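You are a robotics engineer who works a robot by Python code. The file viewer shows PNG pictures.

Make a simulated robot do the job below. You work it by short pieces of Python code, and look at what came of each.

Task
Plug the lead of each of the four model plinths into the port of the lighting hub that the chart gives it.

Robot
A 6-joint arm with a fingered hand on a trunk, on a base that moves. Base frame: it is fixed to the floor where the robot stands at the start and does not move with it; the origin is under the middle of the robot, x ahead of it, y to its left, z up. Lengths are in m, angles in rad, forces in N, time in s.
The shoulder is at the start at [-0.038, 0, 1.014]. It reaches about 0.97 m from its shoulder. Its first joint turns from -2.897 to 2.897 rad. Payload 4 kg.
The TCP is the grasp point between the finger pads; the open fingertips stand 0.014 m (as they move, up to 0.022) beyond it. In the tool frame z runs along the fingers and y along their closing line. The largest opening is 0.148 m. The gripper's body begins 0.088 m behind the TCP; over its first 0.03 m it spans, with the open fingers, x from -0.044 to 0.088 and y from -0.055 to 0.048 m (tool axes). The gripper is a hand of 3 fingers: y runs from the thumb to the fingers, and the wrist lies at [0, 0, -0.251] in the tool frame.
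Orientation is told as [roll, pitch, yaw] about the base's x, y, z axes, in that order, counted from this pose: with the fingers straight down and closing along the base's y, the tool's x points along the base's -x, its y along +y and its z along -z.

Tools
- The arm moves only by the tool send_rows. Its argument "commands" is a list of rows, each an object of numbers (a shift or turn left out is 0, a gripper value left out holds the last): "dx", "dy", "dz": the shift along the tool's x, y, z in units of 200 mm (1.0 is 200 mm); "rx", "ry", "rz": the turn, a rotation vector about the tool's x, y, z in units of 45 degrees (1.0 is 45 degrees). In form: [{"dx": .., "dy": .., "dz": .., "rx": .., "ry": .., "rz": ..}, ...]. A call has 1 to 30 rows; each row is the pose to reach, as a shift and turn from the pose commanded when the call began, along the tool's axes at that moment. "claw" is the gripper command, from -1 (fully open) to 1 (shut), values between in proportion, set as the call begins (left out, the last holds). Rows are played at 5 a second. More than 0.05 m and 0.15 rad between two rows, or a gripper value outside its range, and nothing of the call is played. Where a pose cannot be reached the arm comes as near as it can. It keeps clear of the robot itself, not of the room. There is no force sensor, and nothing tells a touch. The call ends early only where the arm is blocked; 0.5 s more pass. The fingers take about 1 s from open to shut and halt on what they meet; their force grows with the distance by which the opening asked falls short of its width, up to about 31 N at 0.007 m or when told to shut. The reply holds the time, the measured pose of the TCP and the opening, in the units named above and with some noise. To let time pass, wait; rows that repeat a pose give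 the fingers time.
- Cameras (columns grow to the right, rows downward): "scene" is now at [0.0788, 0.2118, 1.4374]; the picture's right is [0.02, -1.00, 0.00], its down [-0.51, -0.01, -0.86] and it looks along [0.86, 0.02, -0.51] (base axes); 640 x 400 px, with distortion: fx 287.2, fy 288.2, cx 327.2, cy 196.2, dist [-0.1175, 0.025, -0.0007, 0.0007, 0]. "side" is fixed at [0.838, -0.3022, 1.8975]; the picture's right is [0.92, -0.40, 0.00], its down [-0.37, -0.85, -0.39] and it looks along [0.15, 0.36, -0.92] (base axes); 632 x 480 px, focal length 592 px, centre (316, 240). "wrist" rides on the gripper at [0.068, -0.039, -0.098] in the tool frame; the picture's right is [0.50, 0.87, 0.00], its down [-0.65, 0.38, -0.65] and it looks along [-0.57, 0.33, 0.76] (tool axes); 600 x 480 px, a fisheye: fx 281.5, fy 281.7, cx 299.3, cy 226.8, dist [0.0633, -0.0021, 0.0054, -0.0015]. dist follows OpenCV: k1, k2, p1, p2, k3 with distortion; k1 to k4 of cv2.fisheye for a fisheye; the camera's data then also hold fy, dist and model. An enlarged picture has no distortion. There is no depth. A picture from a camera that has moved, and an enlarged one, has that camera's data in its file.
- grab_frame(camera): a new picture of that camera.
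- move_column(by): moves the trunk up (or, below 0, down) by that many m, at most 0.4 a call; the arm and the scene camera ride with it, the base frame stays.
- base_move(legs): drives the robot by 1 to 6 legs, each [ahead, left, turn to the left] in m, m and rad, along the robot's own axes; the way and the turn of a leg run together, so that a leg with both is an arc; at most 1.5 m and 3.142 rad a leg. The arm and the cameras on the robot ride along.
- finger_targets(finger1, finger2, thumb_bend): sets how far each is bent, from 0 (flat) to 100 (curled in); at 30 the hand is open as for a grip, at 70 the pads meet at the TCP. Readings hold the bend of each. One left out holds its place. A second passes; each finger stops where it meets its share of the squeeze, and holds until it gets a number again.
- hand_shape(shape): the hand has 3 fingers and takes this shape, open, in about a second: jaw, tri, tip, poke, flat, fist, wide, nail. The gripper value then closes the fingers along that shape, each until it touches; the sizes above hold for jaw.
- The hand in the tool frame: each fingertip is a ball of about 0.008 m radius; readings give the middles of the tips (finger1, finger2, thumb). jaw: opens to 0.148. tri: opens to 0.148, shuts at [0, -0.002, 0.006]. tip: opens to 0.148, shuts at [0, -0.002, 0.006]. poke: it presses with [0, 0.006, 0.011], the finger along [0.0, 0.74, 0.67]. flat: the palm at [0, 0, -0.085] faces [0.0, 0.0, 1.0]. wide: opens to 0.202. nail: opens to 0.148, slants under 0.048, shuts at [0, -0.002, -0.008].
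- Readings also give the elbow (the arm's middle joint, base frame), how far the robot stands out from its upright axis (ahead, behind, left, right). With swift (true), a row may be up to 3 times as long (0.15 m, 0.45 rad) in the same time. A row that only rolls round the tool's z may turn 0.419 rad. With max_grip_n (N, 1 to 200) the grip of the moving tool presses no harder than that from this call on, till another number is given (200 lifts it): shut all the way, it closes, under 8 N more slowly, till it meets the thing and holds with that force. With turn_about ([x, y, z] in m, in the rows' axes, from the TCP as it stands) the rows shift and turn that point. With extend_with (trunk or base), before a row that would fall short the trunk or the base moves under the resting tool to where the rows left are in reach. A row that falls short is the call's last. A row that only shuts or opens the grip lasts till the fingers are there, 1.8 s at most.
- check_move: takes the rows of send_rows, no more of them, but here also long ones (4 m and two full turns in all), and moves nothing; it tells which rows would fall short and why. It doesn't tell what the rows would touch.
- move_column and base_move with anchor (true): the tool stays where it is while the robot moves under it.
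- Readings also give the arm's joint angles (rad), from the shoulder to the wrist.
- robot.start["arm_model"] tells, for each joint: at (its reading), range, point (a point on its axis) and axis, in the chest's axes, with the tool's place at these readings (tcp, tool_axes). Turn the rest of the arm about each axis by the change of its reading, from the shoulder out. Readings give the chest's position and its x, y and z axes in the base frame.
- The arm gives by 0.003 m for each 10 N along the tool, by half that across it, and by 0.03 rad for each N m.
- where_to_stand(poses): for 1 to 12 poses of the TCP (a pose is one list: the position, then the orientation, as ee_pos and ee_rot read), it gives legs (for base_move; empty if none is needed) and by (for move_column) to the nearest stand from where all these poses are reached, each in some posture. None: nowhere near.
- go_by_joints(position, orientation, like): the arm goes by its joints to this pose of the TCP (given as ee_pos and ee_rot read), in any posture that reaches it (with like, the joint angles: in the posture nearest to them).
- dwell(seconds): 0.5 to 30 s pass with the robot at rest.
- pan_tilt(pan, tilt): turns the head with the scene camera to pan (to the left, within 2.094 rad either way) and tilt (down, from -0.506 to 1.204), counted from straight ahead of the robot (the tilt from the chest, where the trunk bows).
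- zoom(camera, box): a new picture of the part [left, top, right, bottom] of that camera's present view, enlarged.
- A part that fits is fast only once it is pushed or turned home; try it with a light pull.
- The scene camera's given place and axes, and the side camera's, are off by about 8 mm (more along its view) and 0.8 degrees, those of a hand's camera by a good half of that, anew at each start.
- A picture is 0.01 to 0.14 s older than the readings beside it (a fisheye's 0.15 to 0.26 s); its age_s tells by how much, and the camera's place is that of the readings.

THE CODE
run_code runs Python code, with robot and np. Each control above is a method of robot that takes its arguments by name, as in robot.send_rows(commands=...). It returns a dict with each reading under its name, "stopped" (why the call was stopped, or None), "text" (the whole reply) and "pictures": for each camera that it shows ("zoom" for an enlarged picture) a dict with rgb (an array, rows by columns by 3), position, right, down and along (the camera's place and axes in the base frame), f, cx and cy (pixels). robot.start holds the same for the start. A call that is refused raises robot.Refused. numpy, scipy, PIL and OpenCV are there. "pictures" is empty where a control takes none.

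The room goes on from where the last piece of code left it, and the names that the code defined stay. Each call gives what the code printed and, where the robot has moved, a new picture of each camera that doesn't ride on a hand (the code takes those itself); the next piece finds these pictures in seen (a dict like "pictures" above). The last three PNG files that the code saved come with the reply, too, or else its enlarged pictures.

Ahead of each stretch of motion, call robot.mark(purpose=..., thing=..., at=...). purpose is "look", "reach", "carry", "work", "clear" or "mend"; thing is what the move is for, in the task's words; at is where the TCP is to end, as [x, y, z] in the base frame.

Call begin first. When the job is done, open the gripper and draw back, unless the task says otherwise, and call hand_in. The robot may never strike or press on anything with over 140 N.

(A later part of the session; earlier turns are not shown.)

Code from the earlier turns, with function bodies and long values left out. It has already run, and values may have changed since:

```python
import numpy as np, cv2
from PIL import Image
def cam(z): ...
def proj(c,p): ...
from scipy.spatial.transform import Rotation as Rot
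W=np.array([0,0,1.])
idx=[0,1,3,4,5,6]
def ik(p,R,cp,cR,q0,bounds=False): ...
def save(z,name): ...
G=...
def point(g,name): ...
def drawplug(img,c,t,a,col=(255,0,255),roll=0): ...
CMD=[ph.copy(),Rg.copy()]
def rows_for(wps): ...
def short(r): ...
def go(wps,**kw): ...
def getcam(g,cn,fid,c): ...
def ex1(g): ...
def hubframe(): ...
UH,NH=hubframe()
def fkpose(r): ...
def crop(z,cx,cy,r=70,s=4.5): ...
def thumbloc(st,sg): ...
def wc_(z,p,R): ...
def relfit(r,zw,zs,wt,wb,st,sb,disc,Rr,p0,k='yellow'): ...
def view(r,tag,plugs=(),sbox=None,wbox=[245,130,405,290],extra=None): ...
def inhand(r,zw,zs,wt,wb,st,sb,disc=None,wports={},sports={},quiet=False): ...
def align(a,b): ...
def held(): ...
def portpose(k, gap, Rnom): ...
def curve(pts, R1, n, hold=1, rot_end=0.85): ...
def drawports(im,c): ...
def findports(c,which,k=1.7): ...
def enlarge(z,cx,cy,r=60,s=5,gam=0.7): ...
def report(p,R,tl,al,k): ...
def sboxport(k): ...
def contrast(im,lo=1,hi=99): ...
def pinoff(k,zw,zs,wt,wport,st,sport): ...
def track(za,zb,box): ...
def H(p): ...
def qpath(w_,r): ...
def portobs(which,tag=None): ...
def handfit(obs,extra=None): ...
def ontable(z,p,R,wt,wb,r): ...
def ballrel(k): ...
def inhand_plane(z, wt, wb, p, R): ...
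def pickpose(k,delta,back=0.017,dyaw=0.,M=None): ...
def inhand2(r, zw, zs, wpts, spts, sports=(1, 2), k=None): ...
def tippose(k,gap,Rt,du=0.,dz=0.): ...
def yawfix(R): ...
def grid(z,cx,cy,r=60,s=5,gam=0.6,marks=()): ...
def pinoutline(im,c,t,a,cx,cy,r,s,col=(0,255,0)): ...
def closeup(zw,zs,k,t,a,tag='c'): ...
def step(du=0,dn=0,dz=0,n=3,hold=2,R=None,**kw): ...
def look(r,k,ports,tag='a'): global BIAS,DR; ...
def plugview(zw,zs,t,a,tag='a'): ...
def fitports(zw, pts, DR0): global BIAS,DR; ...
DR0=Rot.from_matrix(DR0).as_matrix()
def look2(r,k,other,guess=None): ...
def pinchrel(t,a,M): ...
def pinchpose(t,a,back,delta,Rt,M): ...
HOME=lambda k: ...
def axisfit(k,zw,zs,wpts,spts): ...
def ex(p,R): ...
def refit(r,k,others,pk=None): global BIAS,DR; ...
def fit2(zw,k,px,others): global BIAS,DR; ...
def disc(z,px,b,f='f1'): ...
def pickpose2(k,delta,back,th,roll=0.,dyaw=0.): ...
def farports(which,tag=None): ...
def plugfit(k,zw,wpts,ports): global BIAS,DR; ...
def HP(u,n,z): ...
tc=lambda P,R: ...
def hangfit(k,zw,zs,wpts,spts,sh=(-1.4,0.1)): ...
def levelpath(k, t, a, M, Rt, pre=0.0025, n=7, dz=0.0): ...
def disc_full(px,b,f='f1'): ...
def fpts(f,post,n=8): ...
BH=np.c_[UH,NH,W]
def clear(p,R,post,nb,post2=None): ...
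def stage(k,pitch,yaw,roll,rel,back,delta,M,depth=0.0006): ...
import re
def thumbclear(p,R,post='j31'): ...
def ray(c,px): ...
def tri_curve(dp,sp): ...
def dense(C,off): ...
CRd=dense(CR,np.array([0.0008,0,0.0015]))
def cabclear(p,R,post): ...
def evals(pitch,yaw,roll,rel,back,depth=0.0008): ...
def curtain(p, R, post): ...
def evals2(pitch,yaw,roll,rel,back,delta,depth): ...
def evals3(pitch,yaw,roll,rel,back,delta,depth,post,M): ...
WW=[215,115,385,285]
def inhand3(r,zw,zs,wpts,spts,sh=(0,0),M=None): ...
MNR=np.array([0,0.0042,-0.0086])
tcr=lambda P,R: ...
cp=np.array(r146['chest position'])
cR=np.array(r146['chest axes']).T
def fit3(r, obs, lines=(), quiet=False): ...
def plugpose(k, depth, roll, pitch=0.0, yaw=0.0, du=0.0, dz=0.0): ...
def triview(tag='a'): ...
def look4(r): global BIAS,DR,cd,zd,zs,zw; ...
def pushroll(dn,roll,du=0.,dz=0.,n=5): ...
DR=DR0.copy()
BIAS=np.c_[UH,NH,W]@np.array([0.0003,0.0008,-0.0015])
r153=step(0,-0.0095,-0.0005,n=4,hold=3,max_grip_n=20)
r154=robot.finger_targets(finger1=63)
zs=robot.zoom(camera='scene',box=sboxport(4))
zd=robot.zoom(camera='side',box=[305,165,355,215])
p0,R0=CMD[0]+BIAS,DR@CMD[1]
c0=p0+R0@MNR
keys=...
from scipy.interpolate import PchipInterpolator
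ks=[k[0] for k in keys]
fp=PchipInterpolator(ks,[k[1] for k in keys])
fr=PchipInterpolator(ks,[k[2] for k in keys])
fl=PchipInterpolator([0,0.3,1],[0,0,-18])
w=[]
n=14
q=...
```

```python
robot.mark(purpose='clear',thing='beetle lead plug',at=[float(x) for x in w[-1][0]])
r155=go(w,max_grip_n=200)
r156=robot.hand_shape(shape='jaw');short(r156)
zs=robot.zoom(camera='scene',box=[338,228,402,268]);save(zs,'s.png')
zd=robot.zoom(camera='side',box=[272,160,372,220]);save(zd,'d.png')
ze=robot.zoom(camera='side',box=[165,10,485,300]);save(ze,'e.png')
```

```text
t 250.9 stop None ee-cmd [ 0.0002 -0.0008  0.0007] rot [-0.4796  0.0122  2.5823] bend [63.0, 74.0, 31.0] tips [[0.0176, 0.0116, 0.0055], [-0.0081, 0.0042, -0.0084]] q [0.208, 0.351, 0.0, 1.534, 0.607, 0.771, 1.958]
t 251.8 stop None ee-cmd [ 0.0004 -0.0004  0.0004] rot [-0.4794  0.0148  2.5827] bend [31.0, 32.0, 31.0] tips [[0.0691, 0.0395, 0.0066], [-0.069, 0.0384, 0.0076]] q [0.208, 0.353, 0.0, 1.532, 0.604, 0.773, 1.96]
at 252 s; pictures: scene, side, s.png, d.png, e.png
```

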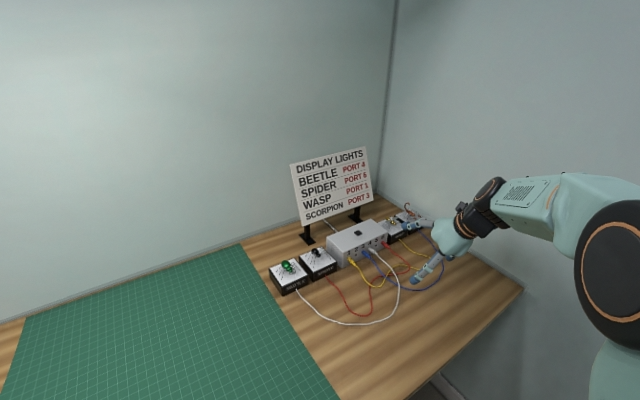

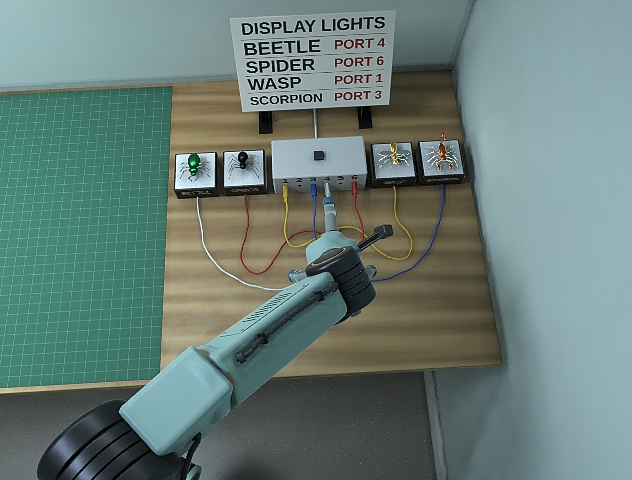

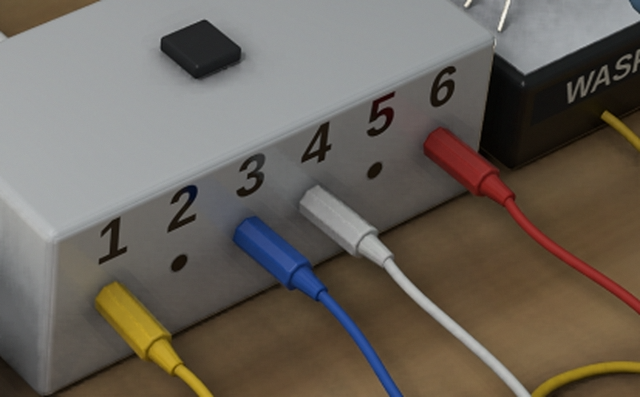

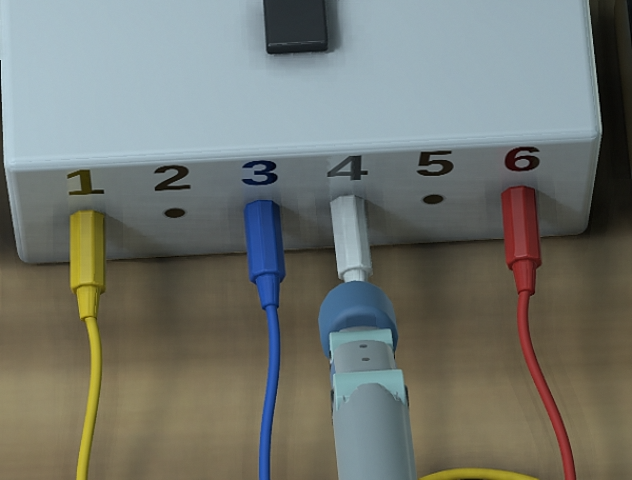

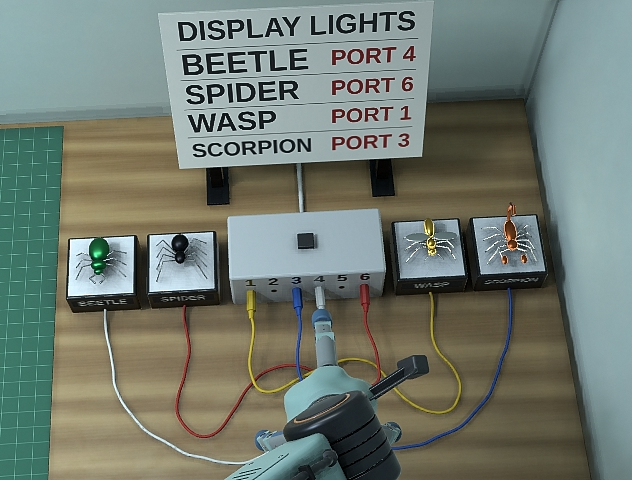

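```python
ims=[];ims2=[]
c0s=getcam(G,'scene','sc1',cam(robot.grab_frame(camera='scene')));c0d=getcam(G,'side','side',cam(robot.grab_frame(camera='side')))
for k in (1,3,4,6):
    t,a=HOME(k)
    for cn,fid,c0_,L,r_ in (('scene','sc1',c0s,ims,9),('side','side',c0d,ims2,13)):
        x,y=proj(c0_,point(G,f'p{k}')-0.014*NH);z=robot.zoom(camera=cn,box=[int(x-r_),int(y-r_),int(x+r_),int(y+r_)]);c=getcam(G,cn,fid,cam(z))
        im=c['rgb'].copy();drawplug(im,c,t,a);u,v=proj(c,point(G,f'p{k}')-0.014*NH).astype(int);h=110
        L.append(cv2.resize(im[max(0,v-h):v+h,max(0,u-h):u+h],(350,350)))
Image.fromarray(np.vstack([np.hstack(ims),np.hstack(ims2)])).save('seat.png')
A=robot.start['pictures']['side']['rgb'];B=c0d['rgb']
Image.fromarray(np.vstack([cv2.resize(A[0:215,150:490],(1020,645)),cv2.resize(B[0:215,150:490],(1020,645))])).save('cmp.png')
for nme,b in (('beetle',(174,150,218,200)),('spider',(222,147,268,196)),('hub top',(272,136,366,172)),('wasp',(370,140,417,188)),('scorpion',(418,132,468,186)),('chart',(232,12,395,112))):
    T=A[b[1]:b[3],b[0]:b[2]];m=cv2.matchTemplate(B,T,cv2.TM_CCOEFF_NORMED);_,s,_,loc=cv2.minMaxLoc(m);print(nme,'shift px',loc[0]-b[0],loc[1]-b[1],'match %.2f'%s)
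```

```text
beetle shift px 0 0 match 1.00
spider shift px 0 0 match 1.00
hub top shift px 0 0 match 1.00
wasp shift px 0 0 match 0.91
scorpion shift px 0 0 match 0.88
chart shift px 0 0 match 1.00
at 252 s; pictures: seat.png, cmp.png
```

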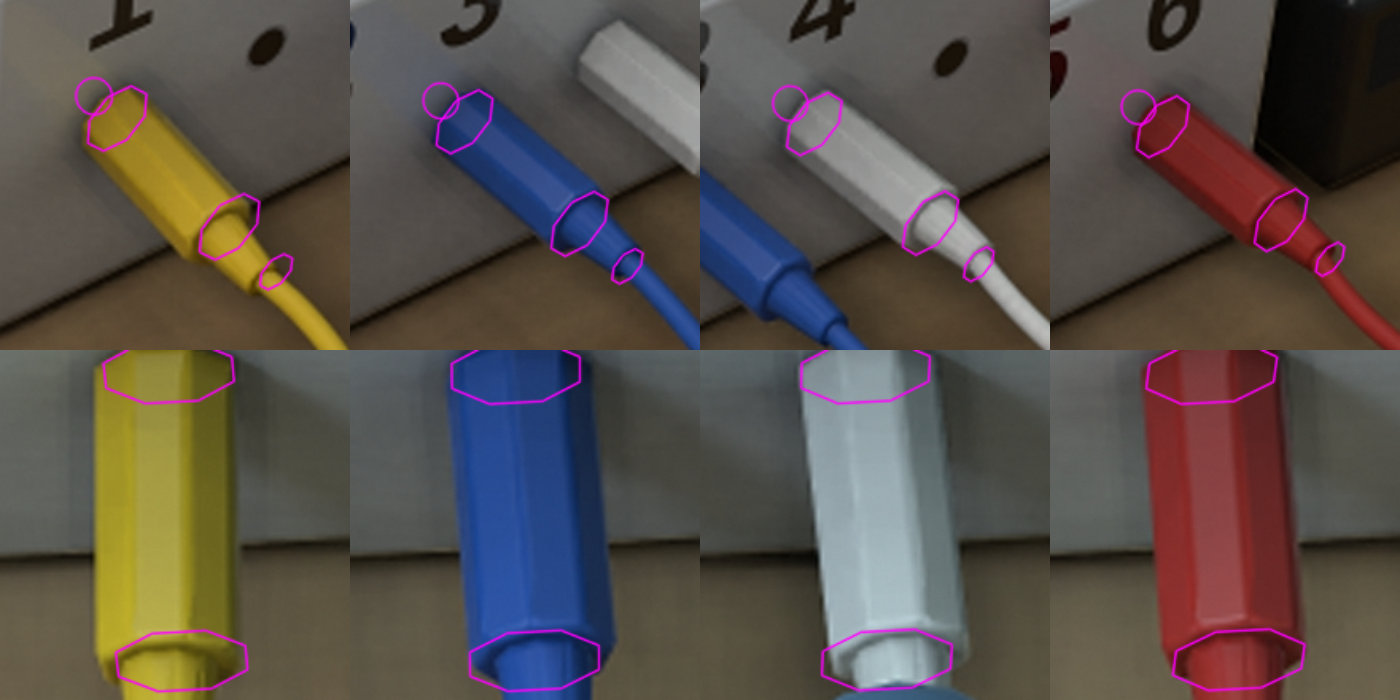

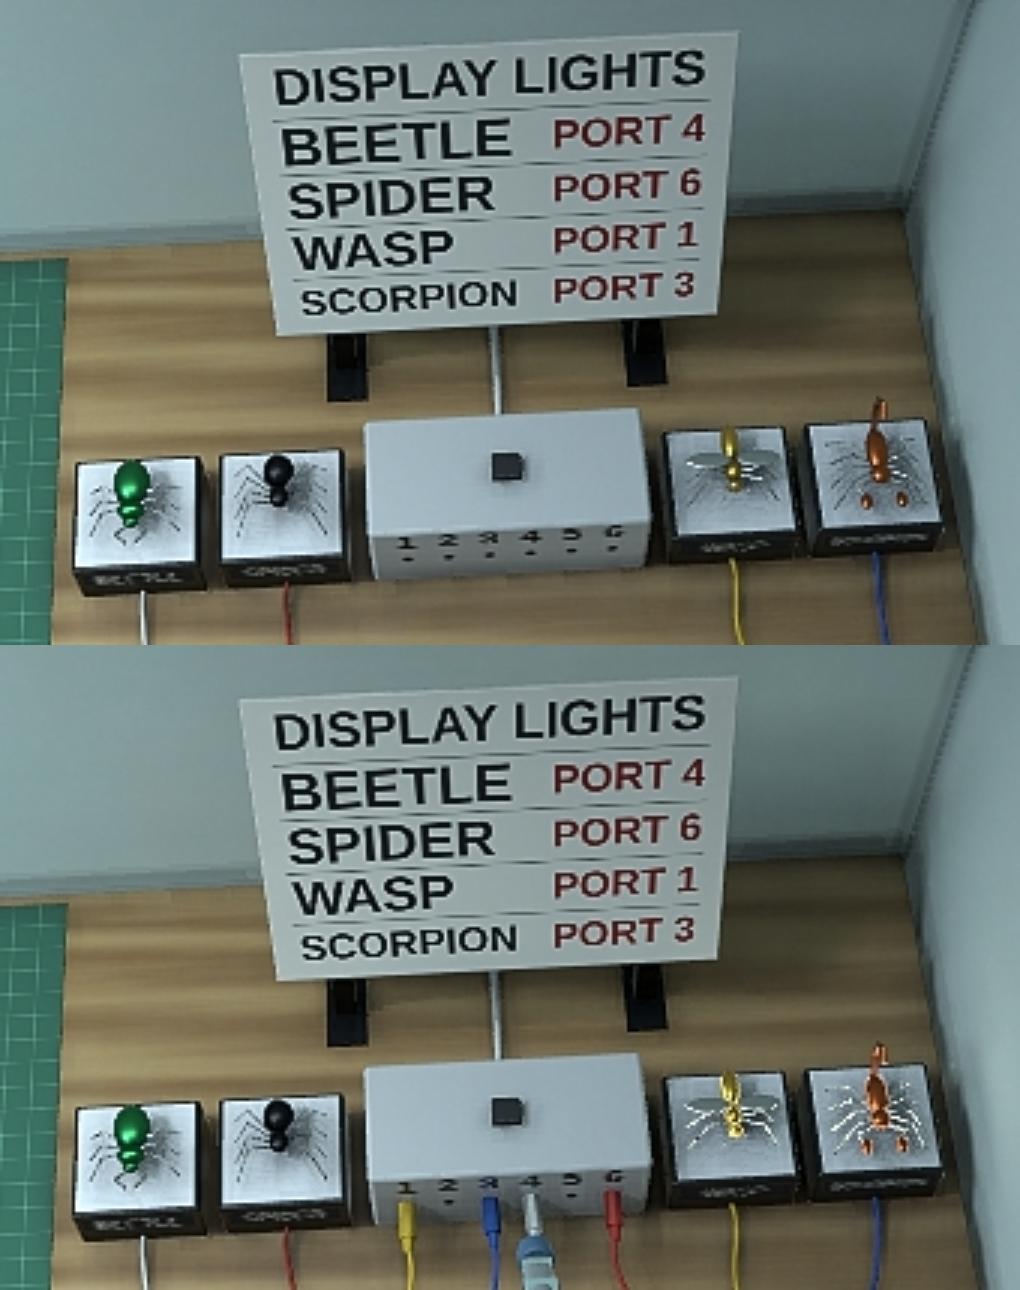

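```python
row=[];row2=[]
for b in ((170,146,222,202),(218,144,272,200),(366,136,420,192),(414,128,470,188)):
    z=robot.zoom(camera='side',box=list(b));row.append(cv2.resize(cam(z)['rgb'],(400,304)))
for b in ((266,252,312,298),(297,242,341,286),(376,208,412,244),(394,198,430,236)):
    z=robot.zoom(camera='scene',box=list(b));row2.append(cv2.resize(cam(z)['rgb'],(400,250)))
Image.fromarray(np.vstack([np.hstack(row),np.hstack(row2)])).save('models.png')
zw=robot.grab_frame(camera='wrist');save(zw,'w.png')
# brightness of each model in the side pictures kept from earlier calls
boxes={'beetle':(178,153,214,182),'spider':(226,150,262,179),'wasp':(374,143,413,171),'scorp':(422,140,463,169)}
for k in sorted([k for k in globals() if re.fullmatch(r'r\d+',k) and isinstance(globals()[k],dict) and 'side' in globals()[k].get('pictures',{})],key=lambda s:globals()[s]['t'])[::3]:
    r=globals()[k];im=r['pictures']['side']['rgb'].astype(float)
    print(k,r['t'],{n:int(((im-A.astype(float))[b[1]:b[3],b[0]:b[2]].mean(2)>45).sum()) for n,b in boxes.items()})
```

```text
at 252 s; pictures: models.png, w.png
```

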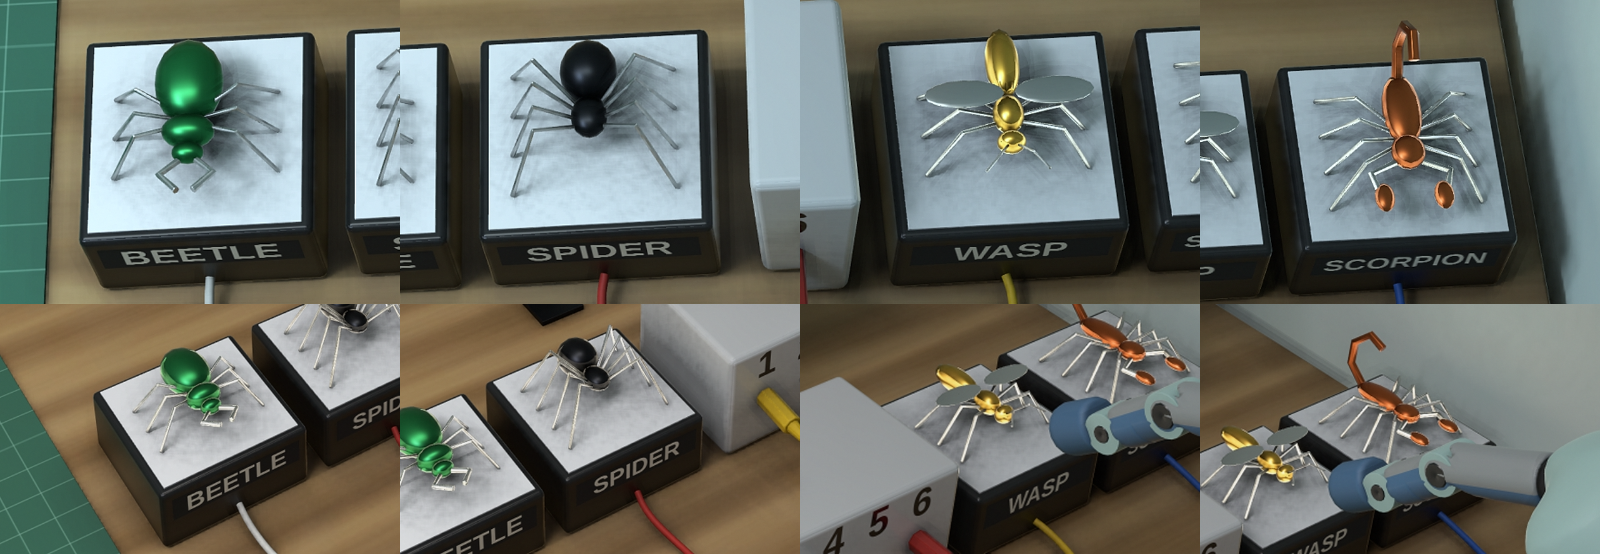

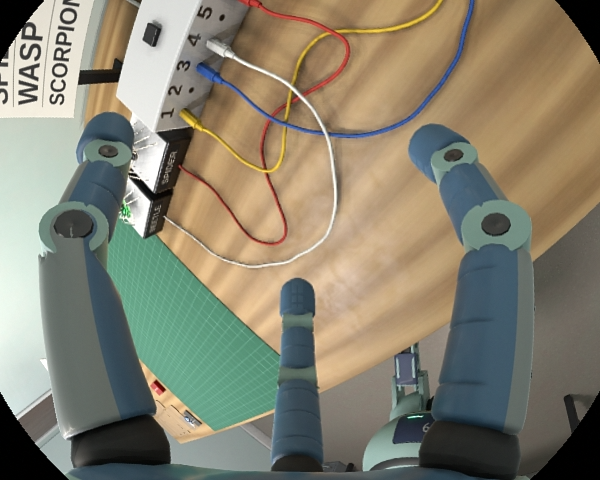

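Request:
hand_in()

```text
Handed in.
```

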